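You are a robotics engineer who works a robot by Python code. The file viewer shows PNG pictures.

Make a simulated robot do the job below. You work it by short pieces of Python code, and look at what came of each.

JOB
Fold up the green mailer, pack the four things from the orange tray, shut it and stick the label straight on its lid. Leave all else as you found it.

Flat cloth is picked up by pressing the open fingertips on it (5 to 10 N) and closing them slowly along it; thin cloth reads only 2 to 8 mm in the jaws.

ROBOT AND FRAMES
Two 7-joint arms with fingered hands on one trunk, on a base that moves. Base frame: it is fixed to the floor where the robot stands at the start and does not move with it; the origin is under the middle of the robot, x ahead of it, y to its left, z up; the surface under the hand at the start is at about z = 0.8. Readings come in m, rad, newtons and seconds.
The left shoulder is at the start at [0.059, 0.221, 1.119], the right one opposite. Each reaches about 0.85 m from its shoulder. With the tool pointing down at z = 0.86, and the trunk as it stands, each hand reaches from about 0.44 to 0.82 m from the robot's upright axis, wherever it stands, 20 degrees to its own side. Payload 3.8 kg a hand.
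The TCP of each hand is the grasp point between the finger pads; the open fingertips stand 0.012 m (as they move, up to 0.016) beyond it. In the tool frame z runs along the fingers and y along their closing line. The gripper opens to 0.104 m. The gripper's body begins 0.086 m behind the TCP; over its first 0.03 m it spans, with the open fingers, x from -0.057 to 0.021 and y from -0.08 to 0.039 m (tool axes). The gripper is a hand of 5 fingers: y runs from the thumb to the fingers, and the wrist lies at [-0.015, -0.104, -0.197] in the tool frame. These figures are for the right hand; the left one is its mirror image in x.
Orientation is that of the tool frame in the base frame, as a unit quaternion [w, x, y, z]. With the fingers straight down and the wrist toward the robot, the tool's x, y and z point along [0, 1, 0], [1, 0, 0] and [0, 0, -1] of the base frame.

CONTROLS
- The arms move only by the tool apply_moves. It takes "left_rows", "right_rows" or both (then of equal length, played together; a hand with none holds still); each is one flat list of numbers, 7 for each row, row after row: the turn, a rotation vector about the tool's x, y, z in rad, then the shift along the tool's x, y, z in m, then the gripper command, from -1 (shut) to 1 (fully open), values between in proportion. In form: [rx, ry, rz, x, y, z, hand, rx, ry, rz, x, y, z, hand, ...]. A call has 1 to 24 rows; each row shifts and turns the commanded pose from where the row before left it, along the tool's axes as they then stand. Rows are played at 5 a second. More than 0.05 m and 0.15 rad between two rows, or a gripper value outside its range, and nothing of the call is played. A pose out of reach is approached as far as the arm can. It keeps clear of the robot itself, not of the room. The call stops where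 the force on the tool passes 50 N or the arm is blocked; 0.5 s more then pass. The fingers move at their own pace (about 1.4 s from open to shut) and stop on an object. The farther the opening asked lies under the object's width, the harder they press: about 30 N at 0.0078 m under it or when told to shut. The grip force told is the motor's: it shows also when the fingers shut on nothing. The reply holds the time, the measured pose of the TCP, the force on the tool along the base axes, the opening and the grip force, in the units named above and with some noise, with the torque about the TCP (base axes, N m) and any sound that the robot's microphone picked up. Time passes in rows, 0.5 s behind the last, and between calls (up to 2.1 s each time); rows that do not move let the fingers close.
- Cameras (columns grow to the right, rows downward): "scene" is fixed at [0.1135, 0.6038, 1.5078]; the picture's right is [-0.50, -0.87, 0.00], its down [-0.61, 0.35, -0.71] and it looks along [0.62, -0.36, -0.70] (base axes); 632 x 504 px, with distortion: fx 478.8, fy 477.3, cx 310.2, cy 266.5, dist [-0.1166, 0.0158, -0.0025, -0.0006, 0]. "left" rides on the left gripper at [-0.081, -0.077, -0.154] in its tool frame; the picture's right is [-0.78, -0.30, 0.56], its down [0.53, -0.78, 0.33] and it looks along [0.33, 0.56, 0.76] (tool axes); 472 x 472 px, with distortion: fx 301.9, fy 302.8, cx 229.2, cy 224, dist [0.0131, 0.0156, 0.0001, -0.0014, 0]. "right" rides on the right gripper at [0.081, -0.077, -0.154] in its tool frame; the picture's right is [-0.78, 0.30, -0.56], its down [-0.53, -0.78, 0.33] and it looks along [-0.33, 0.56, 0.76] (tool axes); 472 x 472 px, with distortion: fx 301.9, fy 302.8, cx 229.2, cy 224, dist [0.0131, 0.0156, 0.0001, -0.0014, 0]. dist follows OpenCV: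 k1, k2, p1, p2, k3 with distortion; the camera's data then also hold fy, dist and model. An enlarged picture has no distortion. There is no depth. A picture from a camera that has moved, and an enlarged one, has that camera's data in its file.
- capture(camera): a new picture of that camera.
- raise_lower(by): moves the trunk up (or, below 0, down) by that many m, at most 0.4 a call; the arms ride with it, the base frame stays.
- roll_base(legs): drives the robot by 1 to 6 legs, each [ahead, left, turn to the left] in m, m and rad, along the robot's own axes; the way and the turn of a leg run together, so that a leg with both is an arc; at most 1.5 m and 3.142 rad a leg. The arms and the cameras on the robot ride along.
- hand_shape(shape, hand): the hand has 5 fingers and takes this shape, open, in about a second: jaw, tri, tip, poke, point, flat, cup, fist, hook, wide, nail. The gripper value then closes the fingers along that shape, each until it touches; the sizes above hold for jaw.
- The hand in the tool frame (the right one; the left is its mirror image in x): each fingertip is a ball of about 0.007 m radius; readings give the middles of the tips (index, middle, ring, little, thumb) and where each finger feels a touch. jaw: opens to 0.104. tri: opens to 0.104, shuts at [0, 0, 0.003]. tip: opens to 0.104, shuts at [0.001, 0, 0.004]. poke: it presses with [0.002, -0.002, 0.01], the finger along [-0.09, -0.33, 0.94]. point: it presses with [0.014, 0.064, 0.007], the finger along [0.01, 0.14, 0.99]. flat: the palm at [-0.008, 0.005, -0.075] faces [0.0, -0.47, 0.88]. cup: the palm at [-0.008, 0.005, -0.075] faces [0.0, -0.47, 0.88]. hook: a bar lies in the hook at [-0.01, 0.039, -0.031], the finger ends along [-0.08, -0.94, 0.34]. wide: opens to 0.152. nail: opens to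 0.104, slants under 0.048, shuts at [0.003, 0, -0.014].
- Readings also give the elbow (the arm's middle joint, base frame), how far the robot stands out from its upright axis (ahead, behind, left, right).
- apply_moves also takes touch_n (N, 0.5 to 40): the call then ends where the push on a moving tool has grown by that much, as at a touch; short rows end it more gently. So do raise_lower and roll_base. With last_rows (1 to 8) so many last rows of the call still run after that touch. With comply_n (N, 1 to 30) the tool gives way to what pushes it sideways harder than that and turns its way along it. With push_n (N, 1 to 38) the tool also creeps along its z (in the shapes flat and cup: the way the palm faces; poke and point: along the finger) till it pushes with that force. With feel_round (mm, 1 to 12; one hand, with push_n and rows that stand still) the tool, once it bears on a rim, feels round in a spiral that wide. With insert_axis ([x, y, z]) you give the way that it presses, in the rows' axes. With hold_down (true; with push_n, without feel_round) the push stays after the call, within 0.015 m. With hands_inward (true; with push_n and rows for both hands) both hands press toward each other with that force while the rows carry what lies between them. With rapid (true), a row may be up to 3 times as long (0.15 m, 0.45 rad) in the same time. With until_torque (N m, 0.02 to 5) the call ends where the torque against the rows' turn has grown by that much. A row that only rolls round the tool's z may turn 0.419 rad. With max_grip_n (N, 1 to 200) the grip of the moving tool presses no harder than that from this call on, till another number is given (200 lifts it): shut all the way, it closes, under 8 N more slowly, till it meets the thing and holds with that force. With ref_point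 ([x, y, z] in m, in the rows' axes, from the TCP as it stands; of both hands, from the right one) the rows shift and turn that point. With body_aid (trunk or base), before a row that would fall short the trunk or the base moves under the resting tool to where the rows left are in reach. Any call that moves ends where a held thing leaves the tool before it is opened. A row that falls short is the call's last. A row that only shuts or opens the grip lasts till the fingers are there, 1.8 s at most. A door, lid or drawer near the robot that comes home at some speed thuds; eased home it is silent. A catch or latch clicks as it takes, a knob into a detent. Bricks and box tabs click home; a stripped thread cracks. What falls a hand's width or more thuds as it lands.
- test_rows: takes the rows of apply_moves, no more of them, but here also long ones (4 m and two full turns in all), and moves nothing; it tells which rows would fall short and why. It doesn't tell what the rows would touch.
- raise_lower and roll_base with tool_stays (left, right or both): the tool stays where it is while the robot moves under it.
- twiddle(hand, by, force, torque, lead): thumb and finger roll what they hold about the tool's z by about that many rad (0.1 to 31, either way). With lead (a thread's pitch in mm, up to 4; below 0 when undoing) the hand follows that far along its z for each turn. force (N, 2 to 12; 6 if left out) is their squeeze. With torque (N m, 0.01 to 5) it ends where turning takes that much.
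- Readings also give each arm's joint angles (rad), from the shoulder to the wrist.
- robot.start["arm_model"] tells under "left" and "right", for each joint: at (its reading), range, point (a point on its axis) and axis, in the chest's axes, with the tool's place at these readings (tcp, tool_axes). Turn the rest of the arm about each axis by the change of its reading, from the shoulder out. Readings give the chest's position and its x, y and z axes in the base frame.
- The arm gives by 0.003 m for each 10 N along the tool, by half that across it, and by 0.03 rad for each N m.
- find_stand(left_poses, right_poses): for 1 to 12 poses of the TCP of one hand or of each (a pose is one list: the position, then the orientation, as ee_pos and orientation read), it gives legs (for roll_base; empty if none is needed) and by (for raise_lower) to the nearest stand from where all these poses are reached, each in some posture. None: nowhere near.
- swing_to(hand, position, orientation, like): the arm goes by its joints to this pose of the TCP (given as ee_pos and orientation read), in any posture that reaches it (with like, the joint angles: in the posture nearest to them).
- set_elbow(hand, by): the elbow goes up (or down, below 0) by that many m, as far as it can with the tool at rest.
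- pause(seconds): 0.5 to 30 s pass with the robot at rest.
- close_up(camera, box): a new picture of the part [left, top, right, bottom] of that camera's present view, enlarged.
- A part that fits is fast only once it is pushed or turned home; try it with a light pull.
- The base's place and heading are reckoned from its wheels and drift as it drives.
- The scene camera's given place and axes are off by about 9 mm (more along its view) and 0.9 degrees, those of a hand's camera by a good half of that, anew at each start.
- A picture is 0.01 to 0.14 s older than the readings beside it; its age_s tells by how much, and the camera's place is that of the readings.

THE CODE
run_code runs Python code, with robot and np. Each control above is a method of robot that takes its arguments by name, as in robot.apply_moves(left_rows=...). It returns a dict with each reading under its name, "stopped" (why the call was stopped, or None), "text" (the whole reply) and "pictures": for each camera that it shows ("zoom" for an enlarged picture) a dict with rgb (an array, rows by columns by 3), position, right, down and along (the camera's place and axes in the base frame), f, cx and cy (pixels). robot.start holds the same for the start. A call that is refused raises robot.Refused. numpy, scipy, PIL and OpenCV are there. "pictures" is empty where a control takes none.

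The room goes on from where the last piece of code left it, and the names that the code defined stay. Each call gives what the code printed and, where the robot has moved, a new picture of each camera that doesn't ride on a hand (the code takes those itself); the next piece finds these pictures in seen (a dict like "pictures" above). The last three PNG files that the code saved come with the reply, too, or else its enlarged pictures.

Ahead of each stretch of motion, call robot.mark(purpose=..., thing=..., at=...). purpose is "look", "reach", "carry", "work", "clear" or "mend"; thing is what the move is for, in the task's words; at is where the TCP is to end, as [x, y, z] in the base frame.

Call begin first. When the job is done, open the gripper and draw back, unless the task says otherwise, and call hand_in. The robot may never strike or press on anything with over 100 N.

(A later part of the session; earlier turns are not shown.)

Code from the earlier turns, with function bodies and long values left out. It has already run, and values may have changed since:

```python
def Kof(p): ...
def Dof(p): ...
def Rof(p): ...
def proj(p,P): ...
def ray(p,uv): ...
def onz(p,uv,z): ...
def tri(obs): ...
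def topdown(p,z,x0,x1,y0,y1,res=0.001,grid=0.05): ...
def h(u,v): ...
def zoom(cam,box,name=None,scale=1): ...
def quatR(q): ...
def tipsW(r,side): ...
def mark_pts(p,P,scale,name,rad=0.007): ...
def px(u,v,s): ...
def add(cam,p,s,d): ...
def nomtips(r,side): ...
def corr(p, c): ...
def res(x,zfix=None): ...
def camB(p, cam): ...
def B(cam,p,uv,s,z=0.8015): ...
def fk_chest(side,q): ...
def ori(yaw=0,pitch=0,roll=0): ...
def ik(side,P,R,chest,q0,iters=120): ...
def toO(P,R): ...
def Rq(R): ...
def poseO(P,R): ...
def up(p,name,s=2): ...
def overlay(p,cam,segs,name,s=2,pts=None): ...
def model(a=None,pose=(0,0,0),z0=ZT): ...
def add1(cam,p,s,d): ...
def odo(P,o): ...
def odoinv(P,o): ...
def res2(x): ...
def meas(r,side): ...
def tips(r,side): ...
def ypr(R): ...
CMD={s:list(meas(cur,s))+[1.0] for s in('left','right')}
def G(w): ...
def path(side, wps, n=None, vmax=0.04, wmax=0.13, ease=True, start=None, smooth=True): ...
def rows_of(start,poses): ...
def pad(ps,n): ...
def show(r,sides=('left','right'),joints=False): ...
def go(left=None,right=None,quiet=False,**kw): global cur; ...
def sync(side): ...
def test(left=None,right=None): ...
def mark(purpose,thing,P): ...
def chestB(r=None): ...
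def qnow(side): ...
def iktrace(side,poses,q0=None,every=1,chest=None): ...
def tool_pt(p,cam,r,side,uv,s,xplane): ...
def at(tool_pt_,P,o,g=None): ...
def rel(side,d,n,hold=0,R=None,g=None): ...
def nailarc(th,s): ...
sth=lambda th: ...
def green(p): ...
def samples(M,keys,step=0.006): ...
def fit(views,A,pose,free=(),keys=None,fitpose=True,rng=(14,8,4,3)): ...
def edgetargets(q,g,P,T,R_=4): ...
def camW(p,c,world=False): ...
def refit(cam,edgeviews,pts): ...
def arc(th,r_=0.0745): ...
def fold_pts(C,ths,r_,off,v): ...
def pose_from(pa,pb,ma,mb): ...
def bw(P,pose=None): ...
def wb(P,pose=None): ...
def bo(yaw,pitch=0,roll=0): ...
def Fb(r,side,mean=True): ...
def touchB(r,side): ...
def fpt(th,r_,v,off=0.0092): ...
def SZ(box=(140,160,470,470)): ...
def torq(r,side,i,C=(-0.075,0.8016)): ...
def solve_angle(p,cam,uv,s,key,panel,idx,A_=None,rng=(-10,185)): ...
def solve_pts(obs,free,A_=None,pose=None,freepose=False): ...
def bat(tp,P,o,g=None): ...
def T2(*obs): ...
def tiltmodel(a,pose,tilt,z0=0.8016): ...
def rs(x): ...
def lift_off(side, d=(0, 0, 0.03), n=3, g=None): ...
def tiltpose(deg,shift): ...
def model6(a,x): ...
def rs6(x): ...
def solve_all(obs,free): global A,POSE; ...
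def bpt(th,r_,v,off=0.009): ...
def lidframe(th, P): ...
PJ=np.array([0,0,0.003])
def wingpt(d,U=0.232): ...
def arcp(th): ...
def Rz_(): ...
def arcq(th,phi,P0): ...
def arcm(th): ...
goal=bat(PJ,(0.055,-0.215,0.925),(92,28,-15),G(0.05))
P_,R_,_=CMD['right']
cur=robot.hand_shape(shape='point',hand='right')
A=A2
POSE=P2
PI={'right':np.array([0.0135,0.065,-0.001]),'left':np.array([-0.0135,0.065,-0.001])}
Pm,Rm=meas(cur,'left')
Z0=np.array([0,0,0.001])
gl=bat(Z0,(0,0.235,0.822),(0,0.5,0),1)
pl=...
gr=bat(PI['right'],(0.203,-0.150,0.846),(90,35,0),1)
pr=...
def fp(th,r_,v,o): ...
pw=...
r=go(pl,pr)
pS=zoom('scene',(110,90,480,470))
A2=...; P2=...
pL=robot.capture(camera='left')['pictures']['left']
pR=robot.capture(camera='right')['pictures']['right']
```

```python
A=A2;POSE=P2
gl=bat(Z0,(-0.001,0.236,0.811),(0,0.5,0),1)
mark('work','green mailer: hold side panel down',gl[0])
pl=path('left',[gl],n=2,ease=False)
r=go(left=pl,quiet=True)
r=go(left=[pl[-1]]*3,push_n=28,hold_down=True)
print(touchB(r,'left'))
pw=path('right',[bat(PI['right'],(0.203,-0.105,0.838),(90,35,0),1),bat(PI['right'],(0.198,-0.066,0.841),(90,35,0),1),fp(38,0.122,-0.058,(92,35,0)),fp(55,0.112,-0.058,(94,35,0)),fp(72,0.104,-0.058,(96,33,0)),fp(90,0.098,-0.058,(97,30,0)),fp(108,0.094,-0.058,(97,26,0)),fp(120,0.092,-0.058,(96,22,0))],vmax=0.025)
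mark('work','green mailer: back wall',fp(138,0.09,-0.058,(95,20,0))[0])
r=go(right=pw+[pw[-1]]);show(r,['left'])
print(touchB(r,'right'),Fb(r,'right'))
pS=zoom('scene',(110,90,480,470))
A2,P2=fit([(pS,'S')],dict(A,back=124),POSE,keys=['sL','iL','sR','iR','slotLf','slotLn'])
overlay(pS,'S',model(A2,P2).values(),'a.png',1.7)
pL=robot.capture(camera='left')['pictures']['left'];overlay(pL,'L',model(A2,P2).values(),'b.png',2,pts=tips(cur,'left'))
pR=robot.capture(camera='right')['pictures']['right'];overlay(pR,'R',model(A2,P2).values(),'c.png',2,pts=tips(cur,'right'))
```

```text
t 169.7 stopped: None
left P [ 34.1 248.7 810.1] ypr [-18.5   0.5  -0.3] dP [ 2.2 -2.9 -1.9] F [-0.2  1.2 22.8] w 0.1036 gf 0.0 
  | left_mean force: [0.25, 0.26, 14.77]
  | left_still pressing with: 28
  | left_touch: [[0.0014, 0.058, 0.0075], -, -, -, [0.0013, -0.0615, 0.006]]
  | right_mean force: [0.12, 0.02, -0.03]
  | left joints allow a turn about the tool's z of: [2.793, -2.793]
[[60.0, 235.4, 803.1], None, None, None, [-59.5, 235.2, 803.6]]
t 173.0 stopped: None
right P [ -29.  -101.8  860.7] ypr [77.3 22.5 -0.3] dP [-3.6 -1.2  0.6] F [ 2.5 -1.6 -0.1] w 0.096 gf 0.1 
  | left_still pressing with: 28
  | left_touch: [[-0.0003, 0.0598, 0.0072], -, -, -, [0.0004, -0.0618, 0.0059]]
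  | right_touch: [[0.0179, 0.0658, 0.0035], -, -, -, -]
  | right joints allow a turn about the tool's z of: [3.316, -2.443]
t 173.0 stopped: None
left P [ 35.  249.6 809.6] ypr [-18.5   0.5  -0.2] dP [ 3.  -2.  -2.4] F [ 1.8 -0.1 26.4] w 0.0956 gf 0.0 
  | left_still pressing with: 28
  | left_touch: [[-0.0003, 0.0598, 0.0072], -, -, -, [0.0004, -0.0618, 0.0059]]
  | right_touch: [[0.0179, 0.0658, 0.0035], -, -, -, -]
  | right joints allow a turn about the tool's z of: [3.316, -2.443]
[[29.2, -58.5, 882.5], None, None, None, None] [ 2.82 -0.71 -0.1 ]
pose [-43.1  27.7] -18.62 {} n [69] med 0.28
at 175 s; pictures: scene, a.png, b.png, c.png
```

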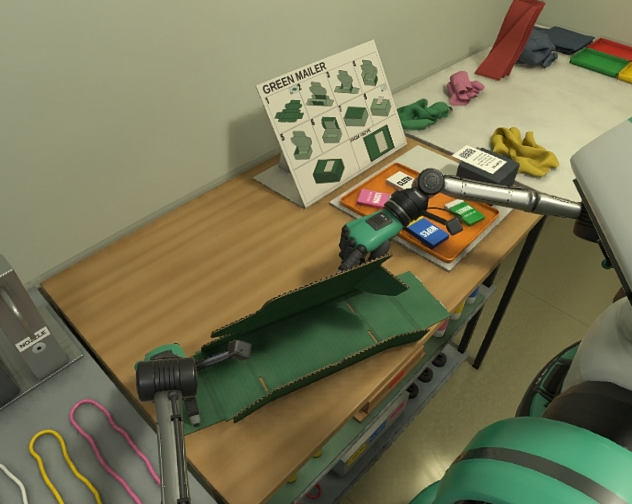

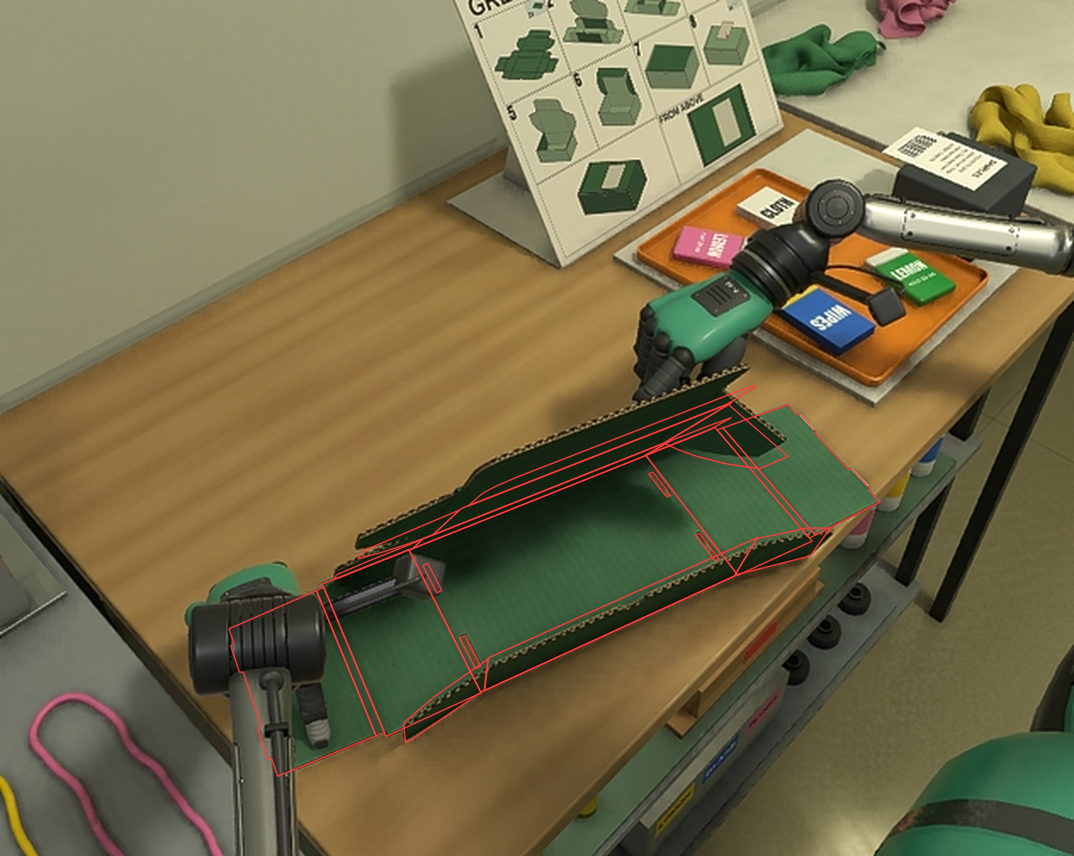

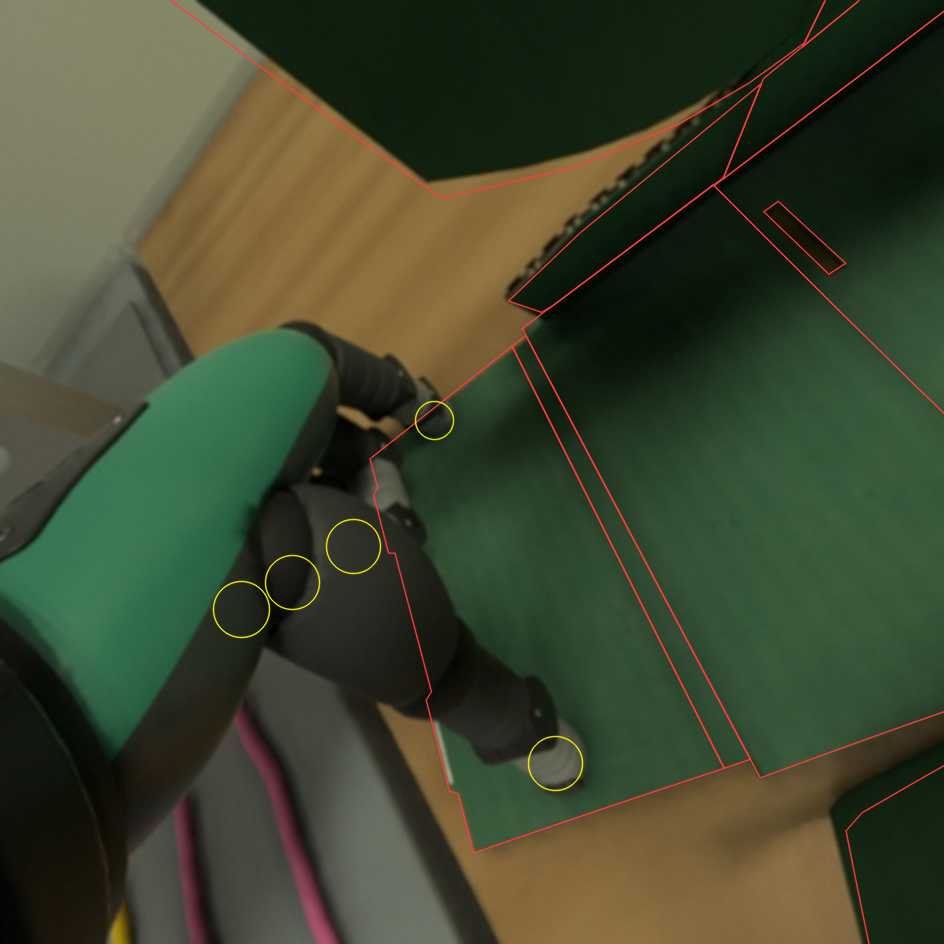

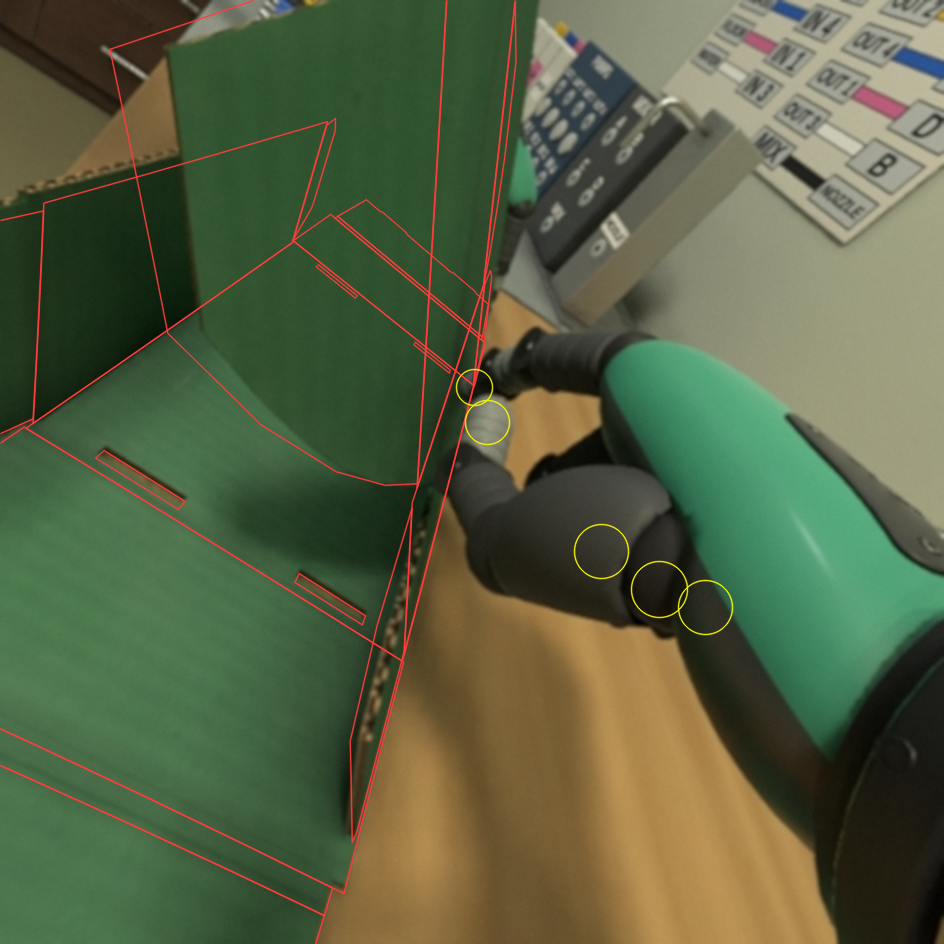

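```python
POSE=P2
pw=path('right',[fp(132,0.090,-0.058,(96,20,0)),fp(144,0.088,-0.058,(96,18,0))],n=4,ease=False)
r=go(right=pw+[pw[-1]],touch_n=9);show(r,['left'])
print(touchB(r,'right'),Fb(r,'right'))
pS=zoom('scene',(110,150,480,470))
A2,P2=fit([(pS,'S')],dict(A,back=143),POSE,free=('back',),keys=['sL','iL','sR','iR','wL','tuck','eBL'])
overlay(pS,'S',model(A2,P2).values(),'a.png',1.7)
pR=robot.capture(camera='right')['pictures']['right'];overlay(pR,'R',model(A2,P2).values(),'c.png',2,pts=tips(cur,'right'))
```

```text
t 179.3 stopped: None
right P [-55.9 -94.4 842.3] ypr [77.2 19.1  0.2] dP [-2.6 -1.2  3.1] F [ 3.8 -0.4  4.9] w 0.096 gf 0.1 
  | left_still pressing with: 28
  | left_touch: [[-0.0005, 0.0608, 0.0068], -, -, -, [0.0, -0.0601, 0.0058]]
  | right_touch: [[0.0174, 0.0695, 0.0032], -, -, -, -]
  | right joints allow a turn about the tool's z of: [3.142, -2.618]
t 179.3 stopped: None
left P [ 34.7 248.3 809.7] ypr [-18.5   0.2  -0.1] dP [ 2.8 -3.3 -2.3] F [ 1.6  0.1 26.8] w 0.0959 gf 0.1 
  | left_still pressing with: 28
  | left_touch: [[-0.0005, 0.0608, 0.0068], -, -, -, [0.0, -0.0601, 0.0058]]
  | right_touch: [[0.0174, 0.0695, 0.0032], -, -, -, -]
  | right joints allow a turn about the tool's z of: [3.142, -2.618]
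[[2.8, -55.1, 862.1], None, None, None, None] [3.77 0.83 4.9 ]
pose [-43.5  27.7] -18.74 {'back': np.float64(145.7)} n [112] med 0.44
at 182 s; pictures: scene, a.png, c.png
```

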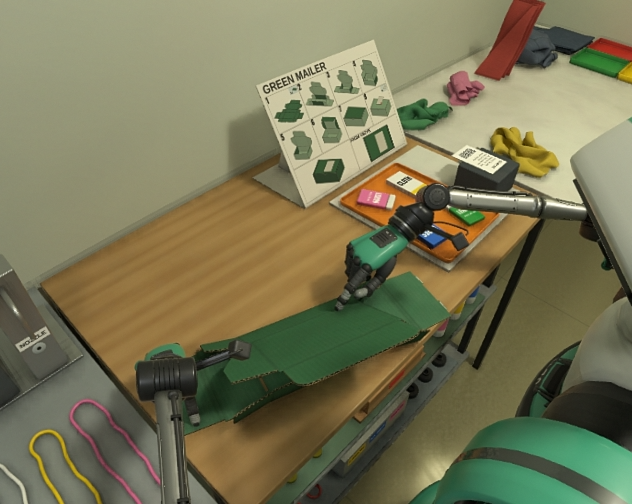

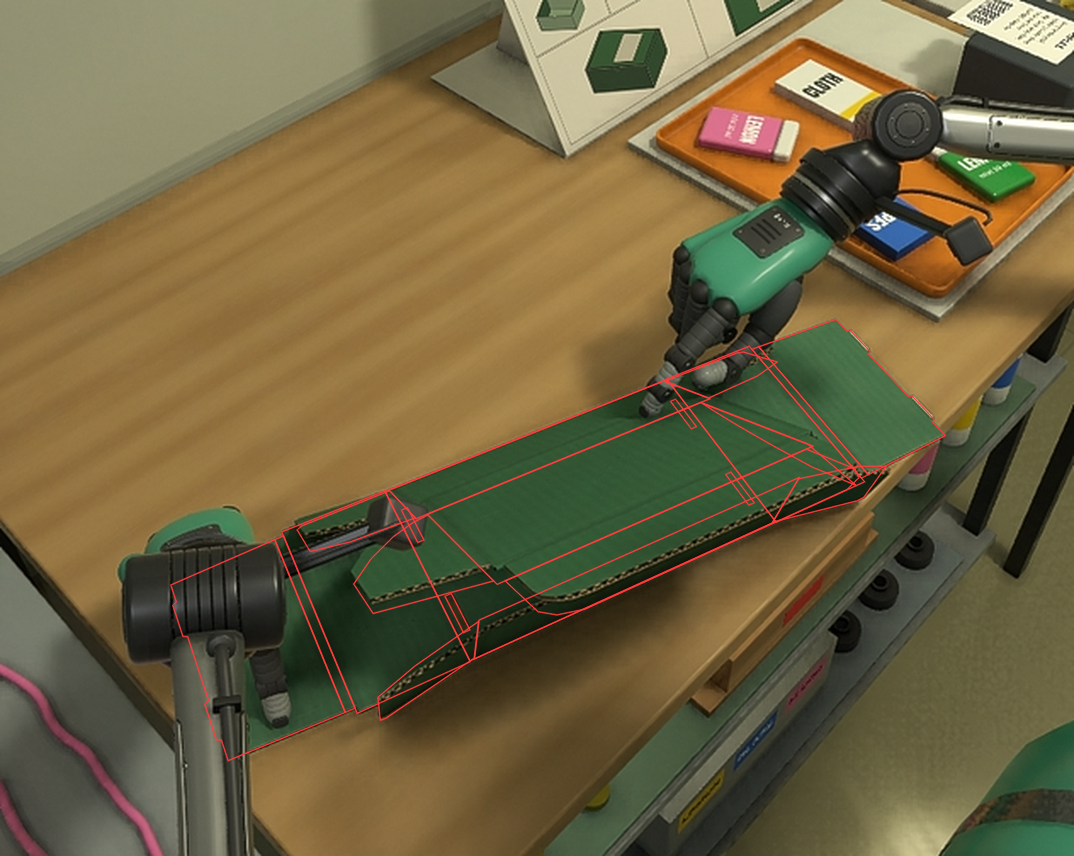

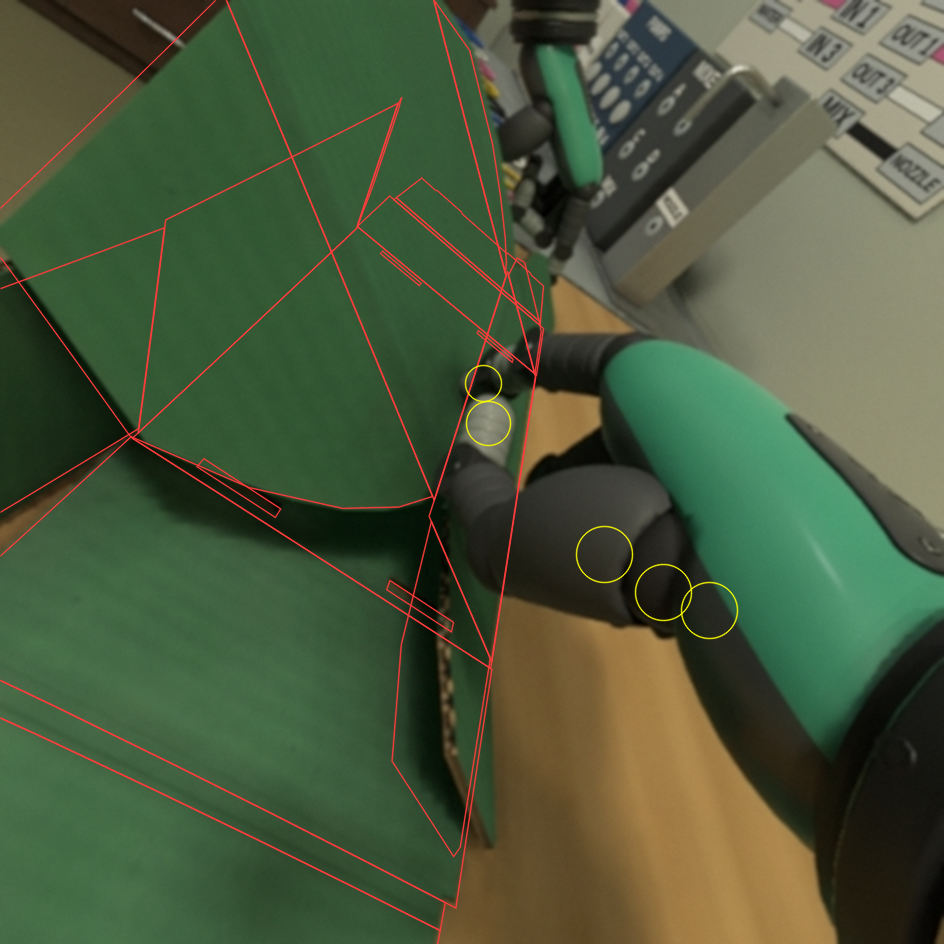

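```python
POSE=P2;sync('right')
def earpt(side,fb,a,wall,s,r_=0.046,off=0.0082):
    # fingertip centre on the outer face of an ear (box frame); side +1 left/-1 right, fb +1 back/-1 front
    a=np.radians(a);t=np.radians(wall)
    n=s*np.sin(a)-off*np.cos(a);v=0.1133+s*np.cos(a)+off*np.sin(a)
    return np.array([fb*(0.075+r_*np.cos(t)-n*np.sin(t)),side*v,0.8012+r_*np.sin(t)+n*np.cos(t)])
ge=bat(PI['right'],earpt(-1,1,0,73,0.054,0.047,0.017),(88,32,0),1)
mark('reach','green mailer: right back ear',ge[0])
pw=path('right',[fp(128,0.090,-0.058,(96,20,0)),fp(108,0.090,-0.060,(96,25,0)),fp(90,0.088,-0.066,(96,28,0)),fp(75,0.084,-0.080,(95,30,0)),bat(PI['right'],bpt(70,0.066,-0.125,0.018),(92,31,0),1),ge],vmax=0.025)
r=go(right=pw+[pw[-1]])
print(touchB(r,'right'),Fb(r,'right'))
pS=zoom('scene',(110,90,480,470))
A2,P2=fit([(pS,'S')],dict(A,back=75),POSE,free=('back',),keys=['sL','iL','sR','iR','wL','tuck','eBL','slotLf','slotLn','slotRf','slotRn'])
overlay(pS,'S',model(A2,P2).values(),'a.png',1.7)
pR=robot.capture(camera='right')['pictures']['right'];overlay(pR,'R',model(A2,P2).values(),'c.png',2,pts=tips(cur,'right'))
print(np.round([wb(t)*1000 for t in tips(r,'right')]))
```

```text
t 185.0 stopped: None
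right P [  -3.4 -219.7  804.4] ypr [69.6 31.2 -0.3] dP [ 1.1  0.6 -1.5] F [ 0.6 -0.2 -0.3] w 0.0001 gf 0.1 
  | left_still pressing with: 28
  | left_touch: [[-0.0008, 0.0618, 0.0074], -, -, -, [-0.0001, -0.06, 0.0061]]
  | right joints allow a turn about the tool's z of: [0.698, -2.094]
None [ 0.6   0.02 -0.3 ]
pose [-43.7  27.7] -18.81 {'back': np.float64(76.1)} n [143] med 0.47
[[ 105. -168.  837.]
 [ 126. -257.  849.]
 [ 141. -263.  852.]
 [ 152. -266.  856.]
 [  99. -209.  844.]]
at 187 s; pictures: scene, a.png, c.png
```

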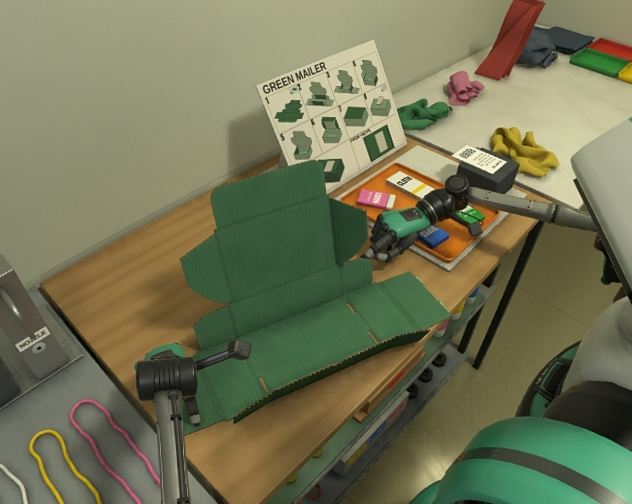

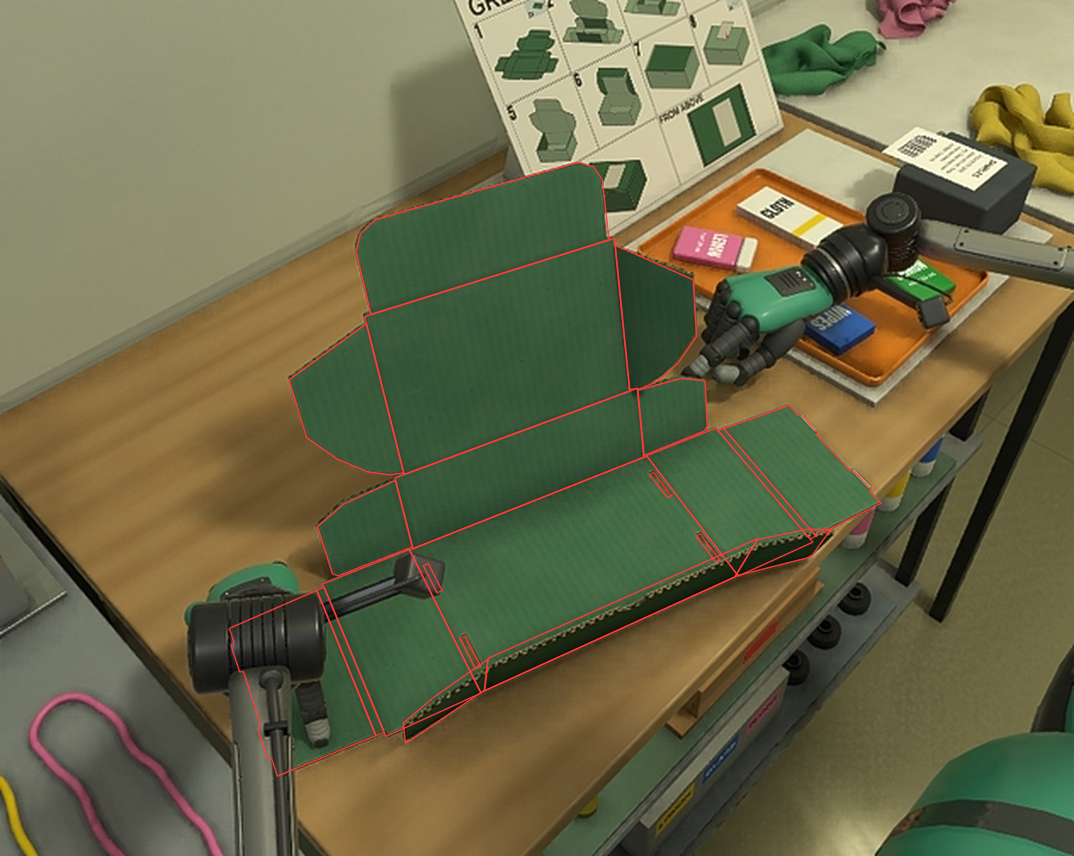

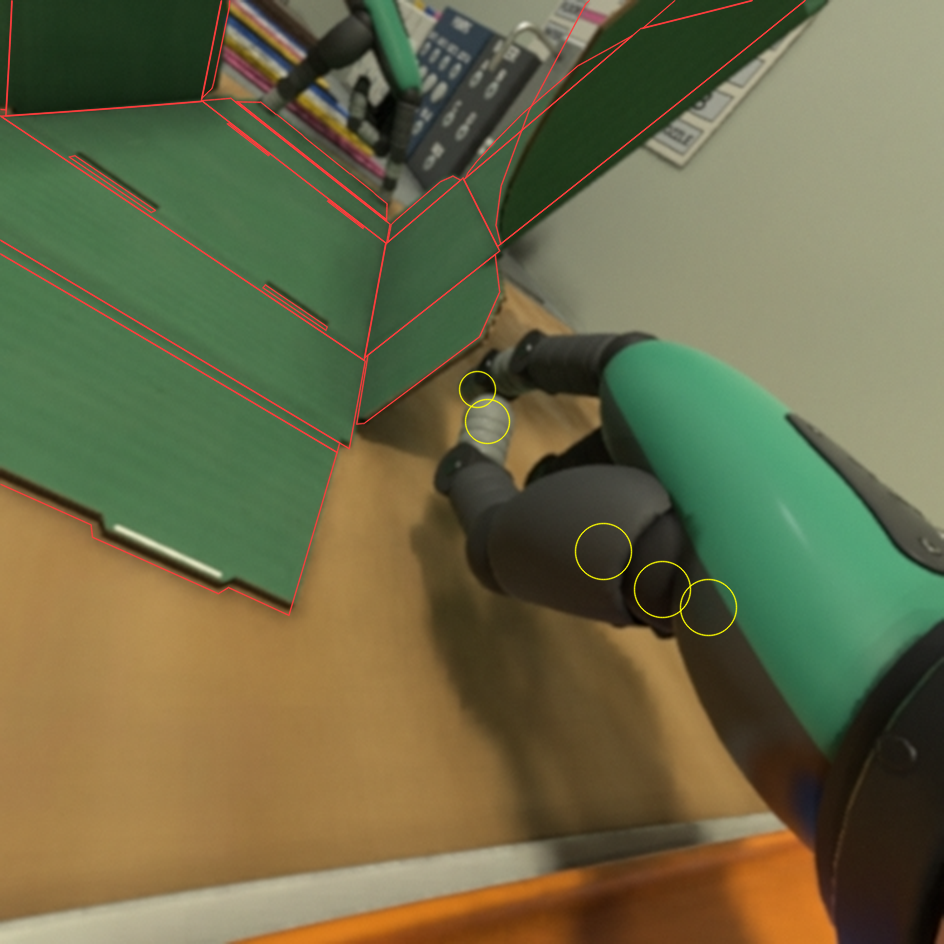

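```python
A=A2;POSE=P2
sch=[(0,78,0.054,88),(12,88,0.054,88),(30,92,0.053,87),(55,88,0.051,85),(80,80,0.049,82),(105,73,0.047,78),(128,67,0.046,75),(150,64,0.046,74)]
wps=[bat(PI['right'],earpt(-1,1,a,wl,s,0.044 if a>0 else 0.046),(y,31,0),1) for a,wl,s,y in sch]
mark('work','green mailer: right back ear',wps[-1][0])
pw=path('right',wps,vmax=0.018)
r=go(right=pw+[pw[-1]])
print(touchB(r,'right'),Fb(r,'right'))
pS=zoom('scene',(110,90,480,470))
A2,P2=fit([(pS,'S')],dict(A,back=68,eBR=150),POSE,free=('back',),keys=['sL','iL','iR','wL','tuck','eBL','slotLf','slotLn','slotRn'])
overlay(pS,'S',model(A2,P2).values(),'a.png',1.7)
pR=robot.capture(camera='right')['pictures']['right'];overlay(pR,'R',model(A2,P2).values(),'c.png',2,pts=tips(cur,'right'))
print(np.round([wb(t)*1000 for t in tips(r,'right')]))
```

```text
t 190.3 stopped: None
right P [ -23.9 -118.6  816.6] ypr [55.5 30.5 -0.5] dP [ 1.6  1.8 -3. ] F [-0.5 -0.8  1.5] w 0.0001 gf 0.1 
  | left_still pressing with: 28
  | left_touch: [[0.0005, 0.0599, 0.0067], -, -, -, [0.0009, -0.0606, 0.0065]]
  | right_touch: [[0.0112, 0.0704, 0.0048], -, -, -, -]
  | right joints allow a turn about the tool's z of: [0.0, -2.967]
[[71.9, -68.3, 848.1], None, None, None, None] [-0.27 -0.91  1.5 ]
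pose [-43.9  28. ] -18.79 {'back': np.float64(60.5)} n [119] med 0.02
[[  67.  -76.  849.]
 [  65. -168.  862.]
 [  79. -178.  865.]
 [  89. -183.  869.]
 [  51. -115.  855.]]
at 193 s; pictures: scene, a.png, c.png
```

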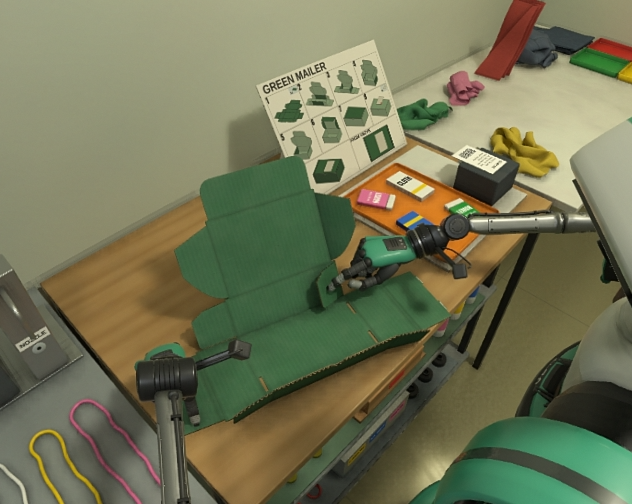

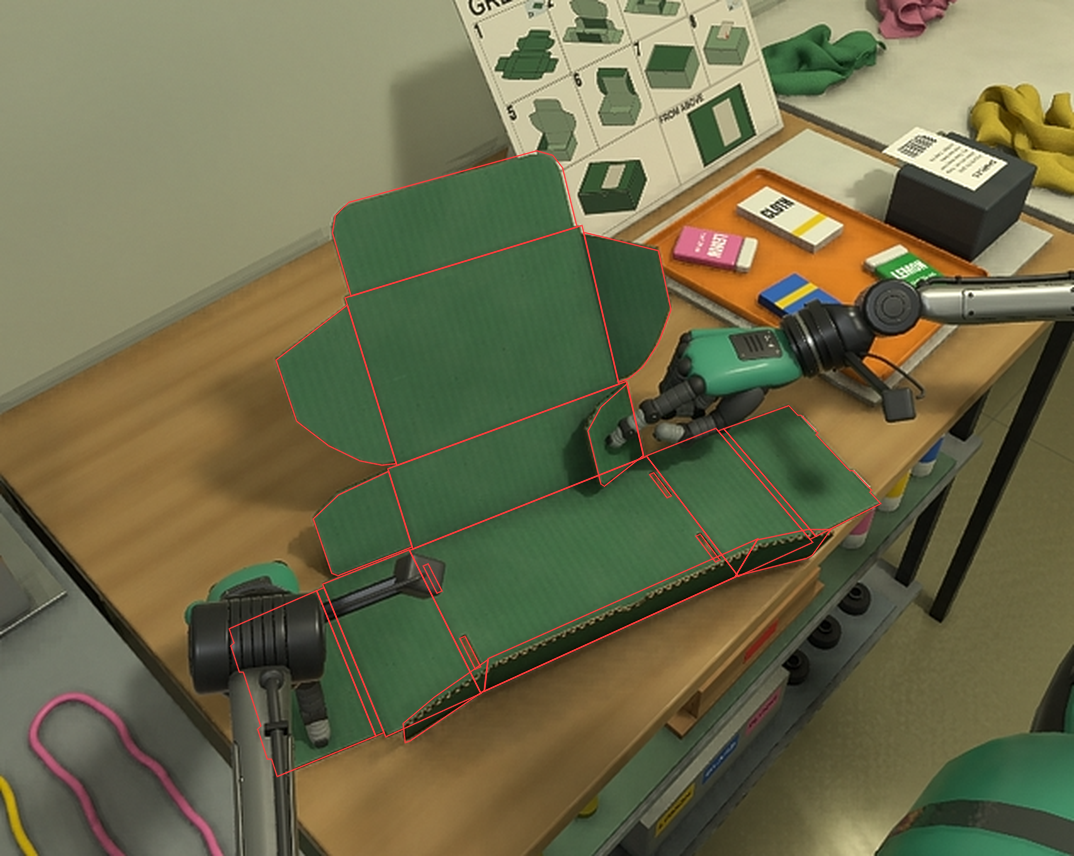

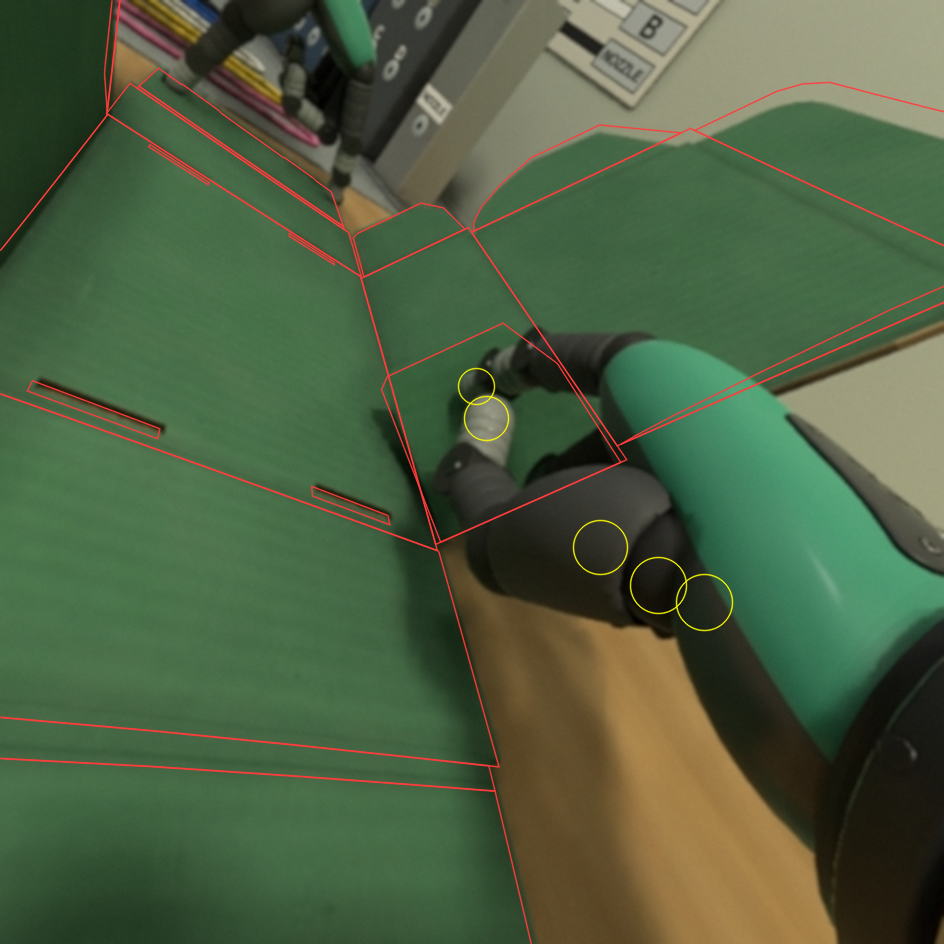

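```python
POSE=P2;sync('right')
ge=bat(PI['right'],earpt(-1,-1,-10,78,0.055,0.047,0.016),(88,30,0),1)
wps=[bat(PI['right'],earpt(-1,1,120,67,0.046,0.044),(76,31,0),1),bat(PI['right'],earpt(-1,1,85,76,0.050,0.045),(80,31,0),1),
     bat(PI['right'],(0.010,-0.165,0.850),(84,31,0),1),bat(PI['right'],(-0.045,-0.203,0.852),(86,30,0),1),bat(PI['right'],(-0.100,-0.204,0.849),(88,30,0),1),bat(PI['right'],(-0.113,-0.186,0.846),(88,30,0),1),ge]
pw=path('right',wps,vmax=0.028)
schF=[(-10,80,0.055,88),(5,88,0.054,88),(25,93,0.053,88),(52,90,0.051,88),(80,82,0.049,90),(105,75,0.047,92),(128,69,0.046,94),(150,66,0.046,95)]
wF=[bat(PI['right'],earpt(-1,-1,a,wl,s,0.044),(y,30,0),1) for a,wl,s,y in schF]
pw2=path('right',wF,vmax=0.018,start=pw[-1])
test(None,pw+pw2);iktrace('right',pw+pw2,every=3)
print(np.round(earpt(-1,-1,-10,78,0.055,0.047,0.016)*1000))
```

```text
every row is in reach
right fingertips at the last pose, as now bent (base frame): [[0.489, 0.282, 0.852], [0.515, 0.194, 0.867], [0.532, 0.19, 0.87], [0.544, 0.188, 0.874], [0.486, 0.241, 0.86]]
0 [-0.032 -0.124  0.821] [56. 31. -0.] e0.000 [ 0.49  1.07 -0.66  1.95  1.77 -0.45 -0.84] elb [-0.4  -0.47  0.98] wr [-0.13 -0.29  0.94] d0.397
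3 [-0.081 -0.175  0.818] [63. 31.  0.] e0.000 [ 0.02  0.78 -0.01  1.97  1.75 -0.95 -1.08] elb [-0.47 -0.43  0.91] wr [-0.15 -0.35  0.93] d0.392
6 [-0.151 -0.206  0.818] [67. 30. -0.] e0.000 [-0.24  0.62  0.3   2.11  1.74 -1.2  -1.17] elb [-0.54 -0.4   0.9 ] wr [-0.21 -0.39  0.94] d0.358
9 [-0.217 -0.178  0.814] [69. 30.  0.] e0.000 [-0.45  0.49  0.37  2.3   1.68 -1.25 -1.22] elb [-0.6  -0.37  0.9 ] wr [-0.27 -0.36  0.93] d0.309
12 [-0.202 -0.153  0.808] [69. 30.  0.] e0.000 [-0.38  0.51  0.26  2.29  1.62 -1.18 -1.17] elb [-0.58 -0.37  0.89] wr [-0.25 -0.33  0.93] d0.312
15 [-0.157 -0.166  0.811] [69. 30.  0.] e0.000 [-0.21  0.61  0.19  2.15  1.67 -1.16 -1.14] elb [-0.53 -0.39  0.89] wr [-0.21 -0.35  0.93] d0.348
18 [-0.122 -0.134  0.82 ] [72. 30.  0.] e0.000 [ 0.    0.66  0.    2.07  1.64 -1.12 -1.07] elb [-0.48 -0.4   0.89] wr [-0.17 -0.32  0.94] d0.369
21 [-0.128 -0.088  0.822] [76. 30.  0.] e0.000 [ 0.1   0.66 -0.16  2.09  1.59 -1.08 -1.02] elb [-0.46 -0.4   0.88] wr [-0.16 -0.27  0.94] d0.364
22 [-0.131 -0.082  0.82 ] [76. 30.  0.] e0.000 [ 0.1   0.65 -0.17  2.09  1.58 -1.07 -1.01] elb [-0.46 -0.4   0.88] wr [-0.16 -0.27  0.94] d0.363
[-110. -165.  842.]
at 195 s; pictures: scene
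```

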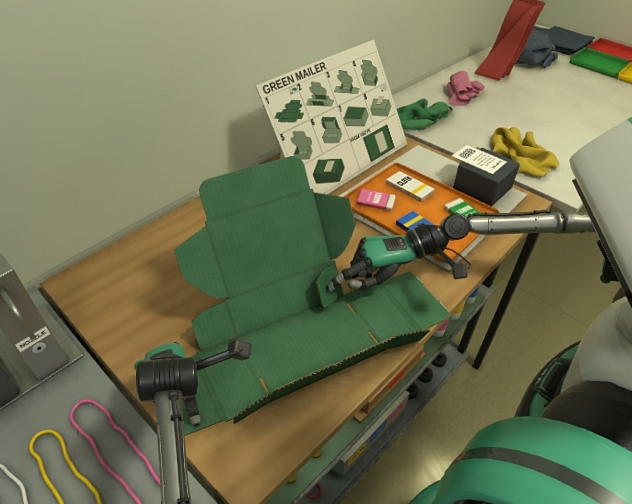

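```python
mark('reach','green mailer: right front ear',ge[0])
r=go(right=pw)
pR0=robot.capture(camera='right')['pictures']['right'];overlay(pR0,'R',model(dict(A,eBR=85),POSE).values(),'b.png',2,pts=tips(cur,'right'))
ok=r['stopped'] is None and np.linalg.norm(Fb(r,'right'))<3
if ok:
    mark('work','green mailer: right front ear',wF[-1][0])
    r=go(right=pw2+[pw2[-1]])
    print(touchB(r,'right'),Fb(r,'right'))
pS=zoom('scene',(110,90,480,470))
A2,P2=fit([(pS,'S')],dict(A,back=76,eBR=85,eFR=150,front=66),POSE,free=('back',),keys=['sL','iL','iR','wL','tuck','eBL','slotLf','slotLn'])
overlay(pS,'S',model(A2,P2).values(),'a.png',1.7)
pR=robot.capture(camera='right')['pictures']['right'];overlay(pR,'R',model(A2,P2).values(),'c.png',2,pts=tips(cur,'right'))
```

```text
t 198.0 stopped: None
right P [-207.5 -150.2  809.1] ypr [69.  29.6 -0.1] dP [ 0.3 -0.7  0.6] F [-1.  -0.  -0.5] w 0.0001 gf 0.1 
  | left_still pressing with: 28
  | left_touch: [[0.0008, 0.0591, 0.0068], -, -, -, [-0.0024, -0.0675, 0.0061]]
  | right joints allow a turn about the tool's z of: [0.349, -2.967]
t 200.9 stopped: None
right P [-129.3  -82.9  820. ] ypr [75.9 29.7  0. ] dP [ 1.6 -1.2 -0.3] F [ 0.8 -0.9 -0.3] w 0.0001 gf 0.0 
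  | left_still pressing with: 28
  | left_touch: [[0.0015, 0.0586, 0.0071], -, -, -, [-0.0024, -0.0678, 0.0057]]
  | right_touch: [[0.0183, 0.0695, 0.0046], -, -, -, -]
  | right joints allow a turn about the tool's z of: [0.349, -2.793]
[[-68.6, -71.6, 850.4], None, None, None, None] [ 1.02 -0.56 -0.3 ]
pose [-43.3  27.8] -18.62 {'back': np.float64(59.7)} n [103] med 0.14
at 203 s; pictures: scene, b.png, a.png, c.png
```

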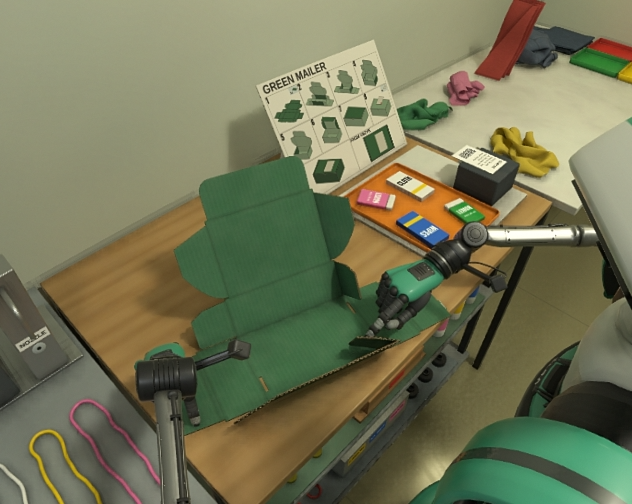

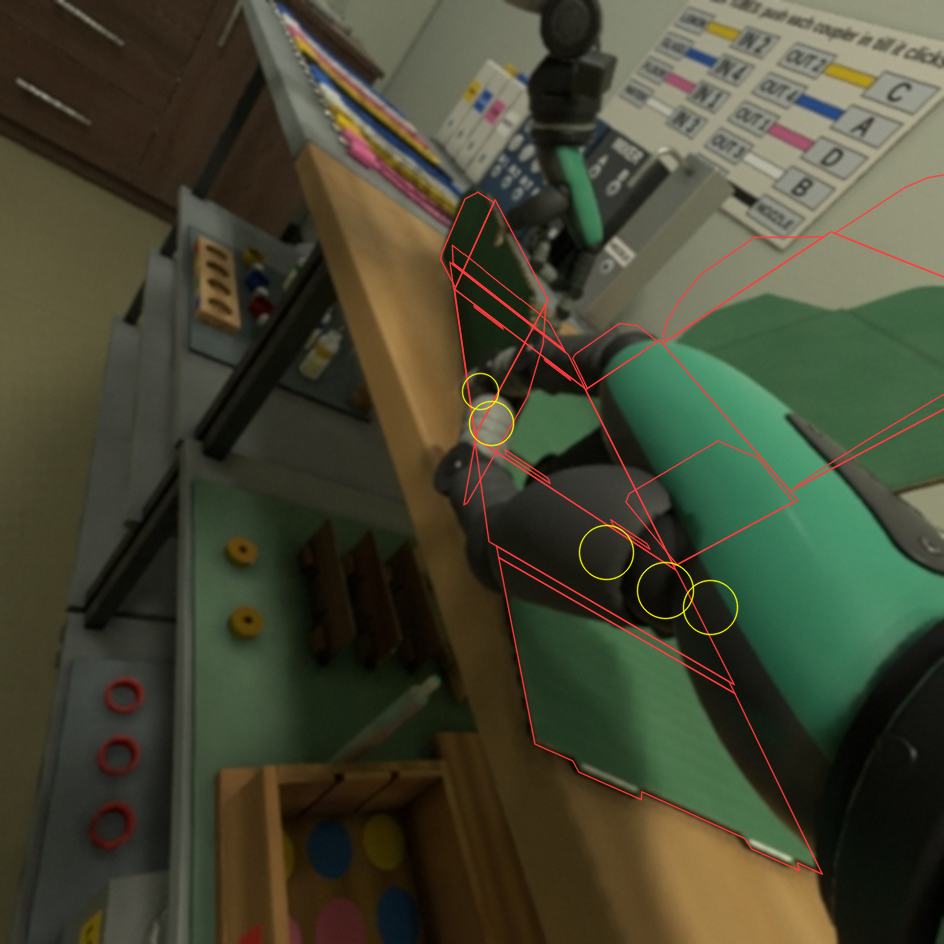

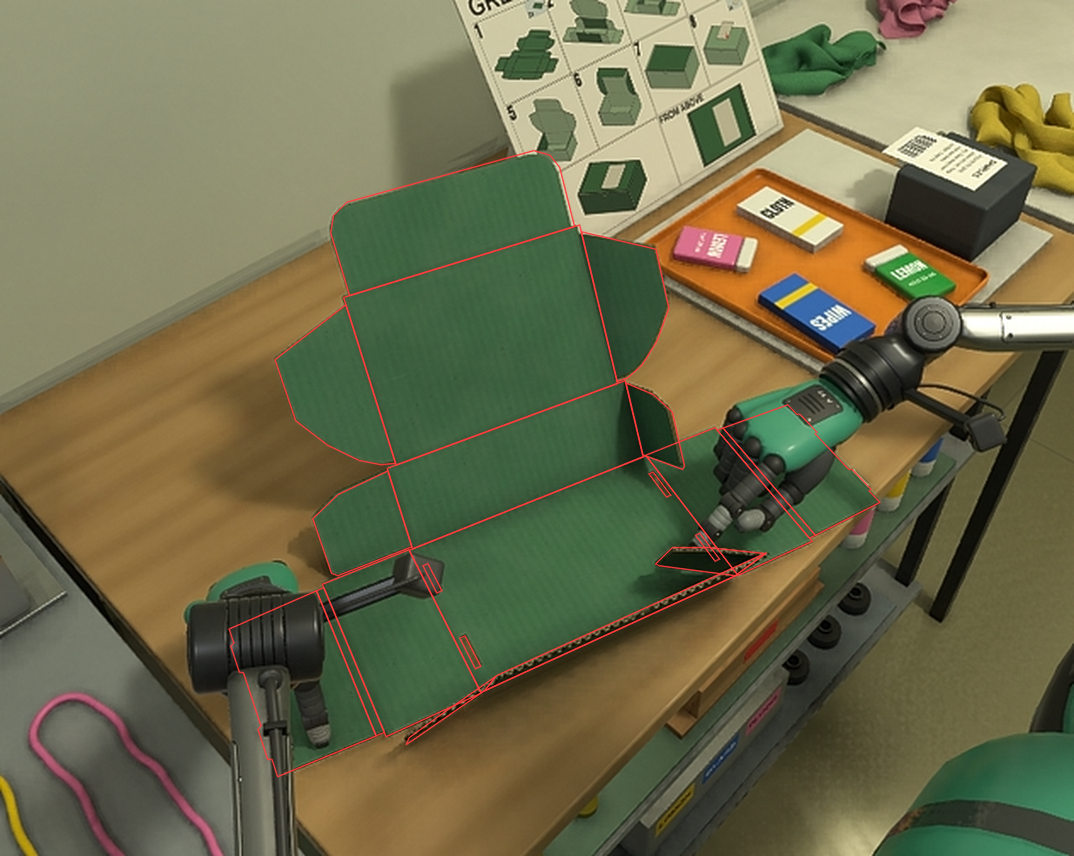

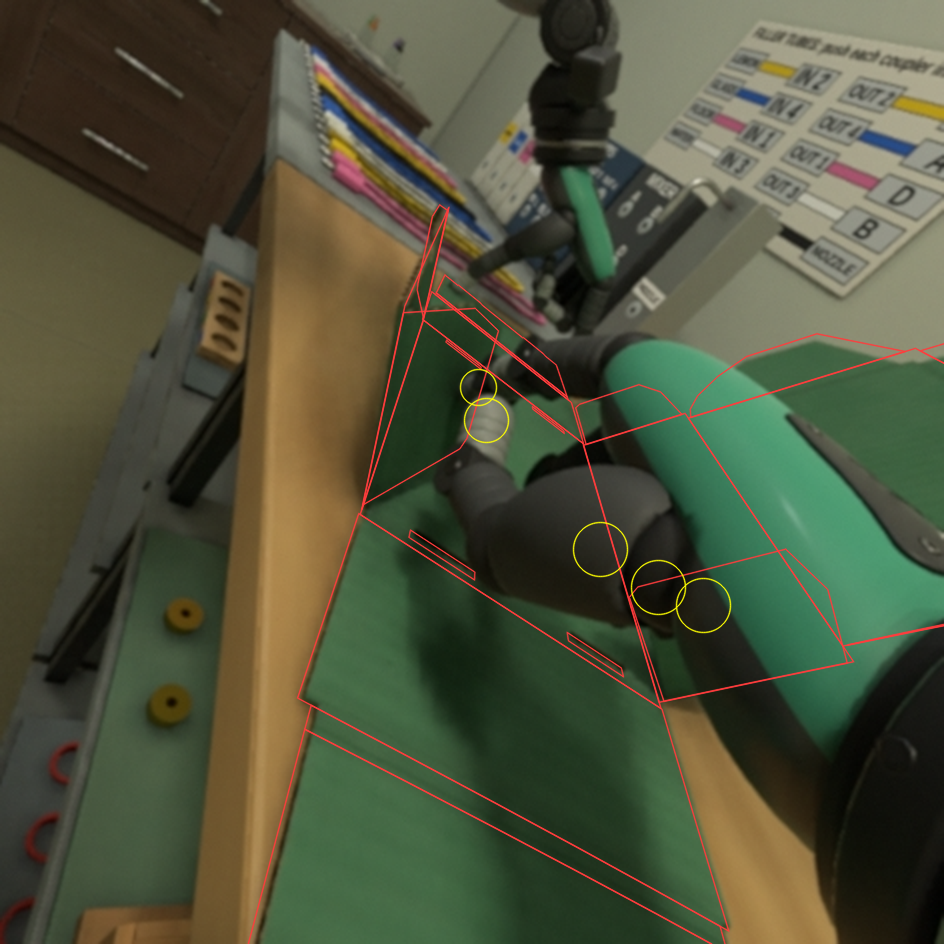

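```python
POSE=P2;A=dict(A2,front=64,eBR=85,eFR=85);sync('right')
I_=PI['right']
wps=[bat(I_,earpt(-1,-1,120,66,0.046,0.044),(94,30,0),1),bat(I_,(-0.056,-0.128,0.853),(94,30,0),1),bat(I_,(-0.085,-0.139,0.853),(95,30,0),1),bat(I_,(-0.117,-0.128,0.852),(96,30,0),1),bat(I_,(-0.119,-0.106,0.851),(97,30,0),1),bat(I_,(-0.102,-0.099,0.851),(97,30,0),1),bat(I_,(-0.0835,-0.099,0.851),(97,30,0),1)]
pw=path('right',wps,vmax=0.022)
gE=bat(I_,(-0.075,-0.275,0.885),(88,45,0),1)
pw2=path('right',[bat(I_,(-0.098,-0.104,0.852),(97,30,0),1),bat(I_,(-0.103,-0.15,0.865),(95,34,0),1),gE],start=pw[-1],vmax=0.035)
test(None,pw+pw2)
mark('work','green mailer: front wall',wps[-1][0])
r=go(right=pw+[pw[-1]])
print(touchB(r,'right'),Fb(r,'right'))
pS=zoom('scene',(110,90,480,470))
overlay(pS,'S',model(dict(A,front=90),POSE).values(),'b.png',1.7)
mark('reach','green mailer: right side wall',gE[0])
r=go(right=pw2)
cur=robot.hand_shape(shape='jaw',hand='right');CMD['right'][2]=1.0;show(cur)
pS=zoom('scene',(110,90,480,470))
A2,P2=fit([(pS,'S')],dict(A,front=80),POSE,free=('back',),keys=['sL','iL','sR','iR','wL','tuck','eBL','slotLf','slotLn','slotRf'])
overlay(pS,'S',model(A2,P2).values(),'a.png',1.7)
pR=robot.capture(camera='right')['pictures']['right'];overlay(pR,'R',model(A2,P2).values(),'c.png',2,pts=tips(cur,'right'))
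```

```text
every row is in reach
right fingertips at the last pose, as now bent (base frame): [[0.471, 0.086, 0.882], [0.488, -0.005, 0.874], [0.504, -0.013, 0.876], [0.516, -0.016, 0.879], [0.464, 0.044, 0.88]]
t 208.0 stopped: None
right P [-153.2  -97.1  817.1] ypr [78.6 30.  -0.1] dP [-1.1 -0.4 -0.5] F [-1.5  0.6  0.6] w 0.0001 gf 0.1 
  | left_still pressing with: 28
  | left_touch: [[0.0013, 0.0592, 0.0065], -, -, -, [-0.0016, -0.0672, 0.0064]]
  | right_touch: [[0.0069, 0.06, -0.0191], -, -, -, -]
  | right joints allow a turn about the tool's z of: [0.349, -2.793]
[[-76.5, -112.3, 863.7], None, None, None, None] [-1.6   0.05  0.6 ]
t 210.4 stopped: None
right P [-206.1 -255.8  839.4] ypr [69.7 45.2  0. ] dP [-0.6  0.2  1.1] F [ 0.3 -0.1 -0.4] w 0.0001 gf 0.2 
  | left_still pressing with: 28
  | left_touch: [[0.0015, 0.0594, 0.0069], -, -, -, [-0.0016, -0.068, 0.0054]]
  | right joints allow a turn about the tool's z of: [1.047, -2.094]
t 211.5 stopped: None
left P [ 36.7 249.  808.7] ypr [-18.6   0.4  -0.1] dP [ 4.7 -2.6 -3.3] F [ 3.2  0.4 27.5] w 0.0886 gf 0.0 
right P [-207.5 -255.   838.4] ypr [69.7 45.2  0. ] dP [-2.   1.   0.1] F [-0.5  0.5  0.4] w 0.0952 gf 0.0 
  | left_still pressing with: 28
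  | left_touch: [[0.0003, 0.0586, 0.0073], -, -, -, [-0.0021, -0.0679, 0.0058]]
pose [-43.3  27.8] -18.56 {'back': np.float64(59.7)} n [145] med 0.11
at 214 s; pictures: scene, b.png, a.png, c.png
```

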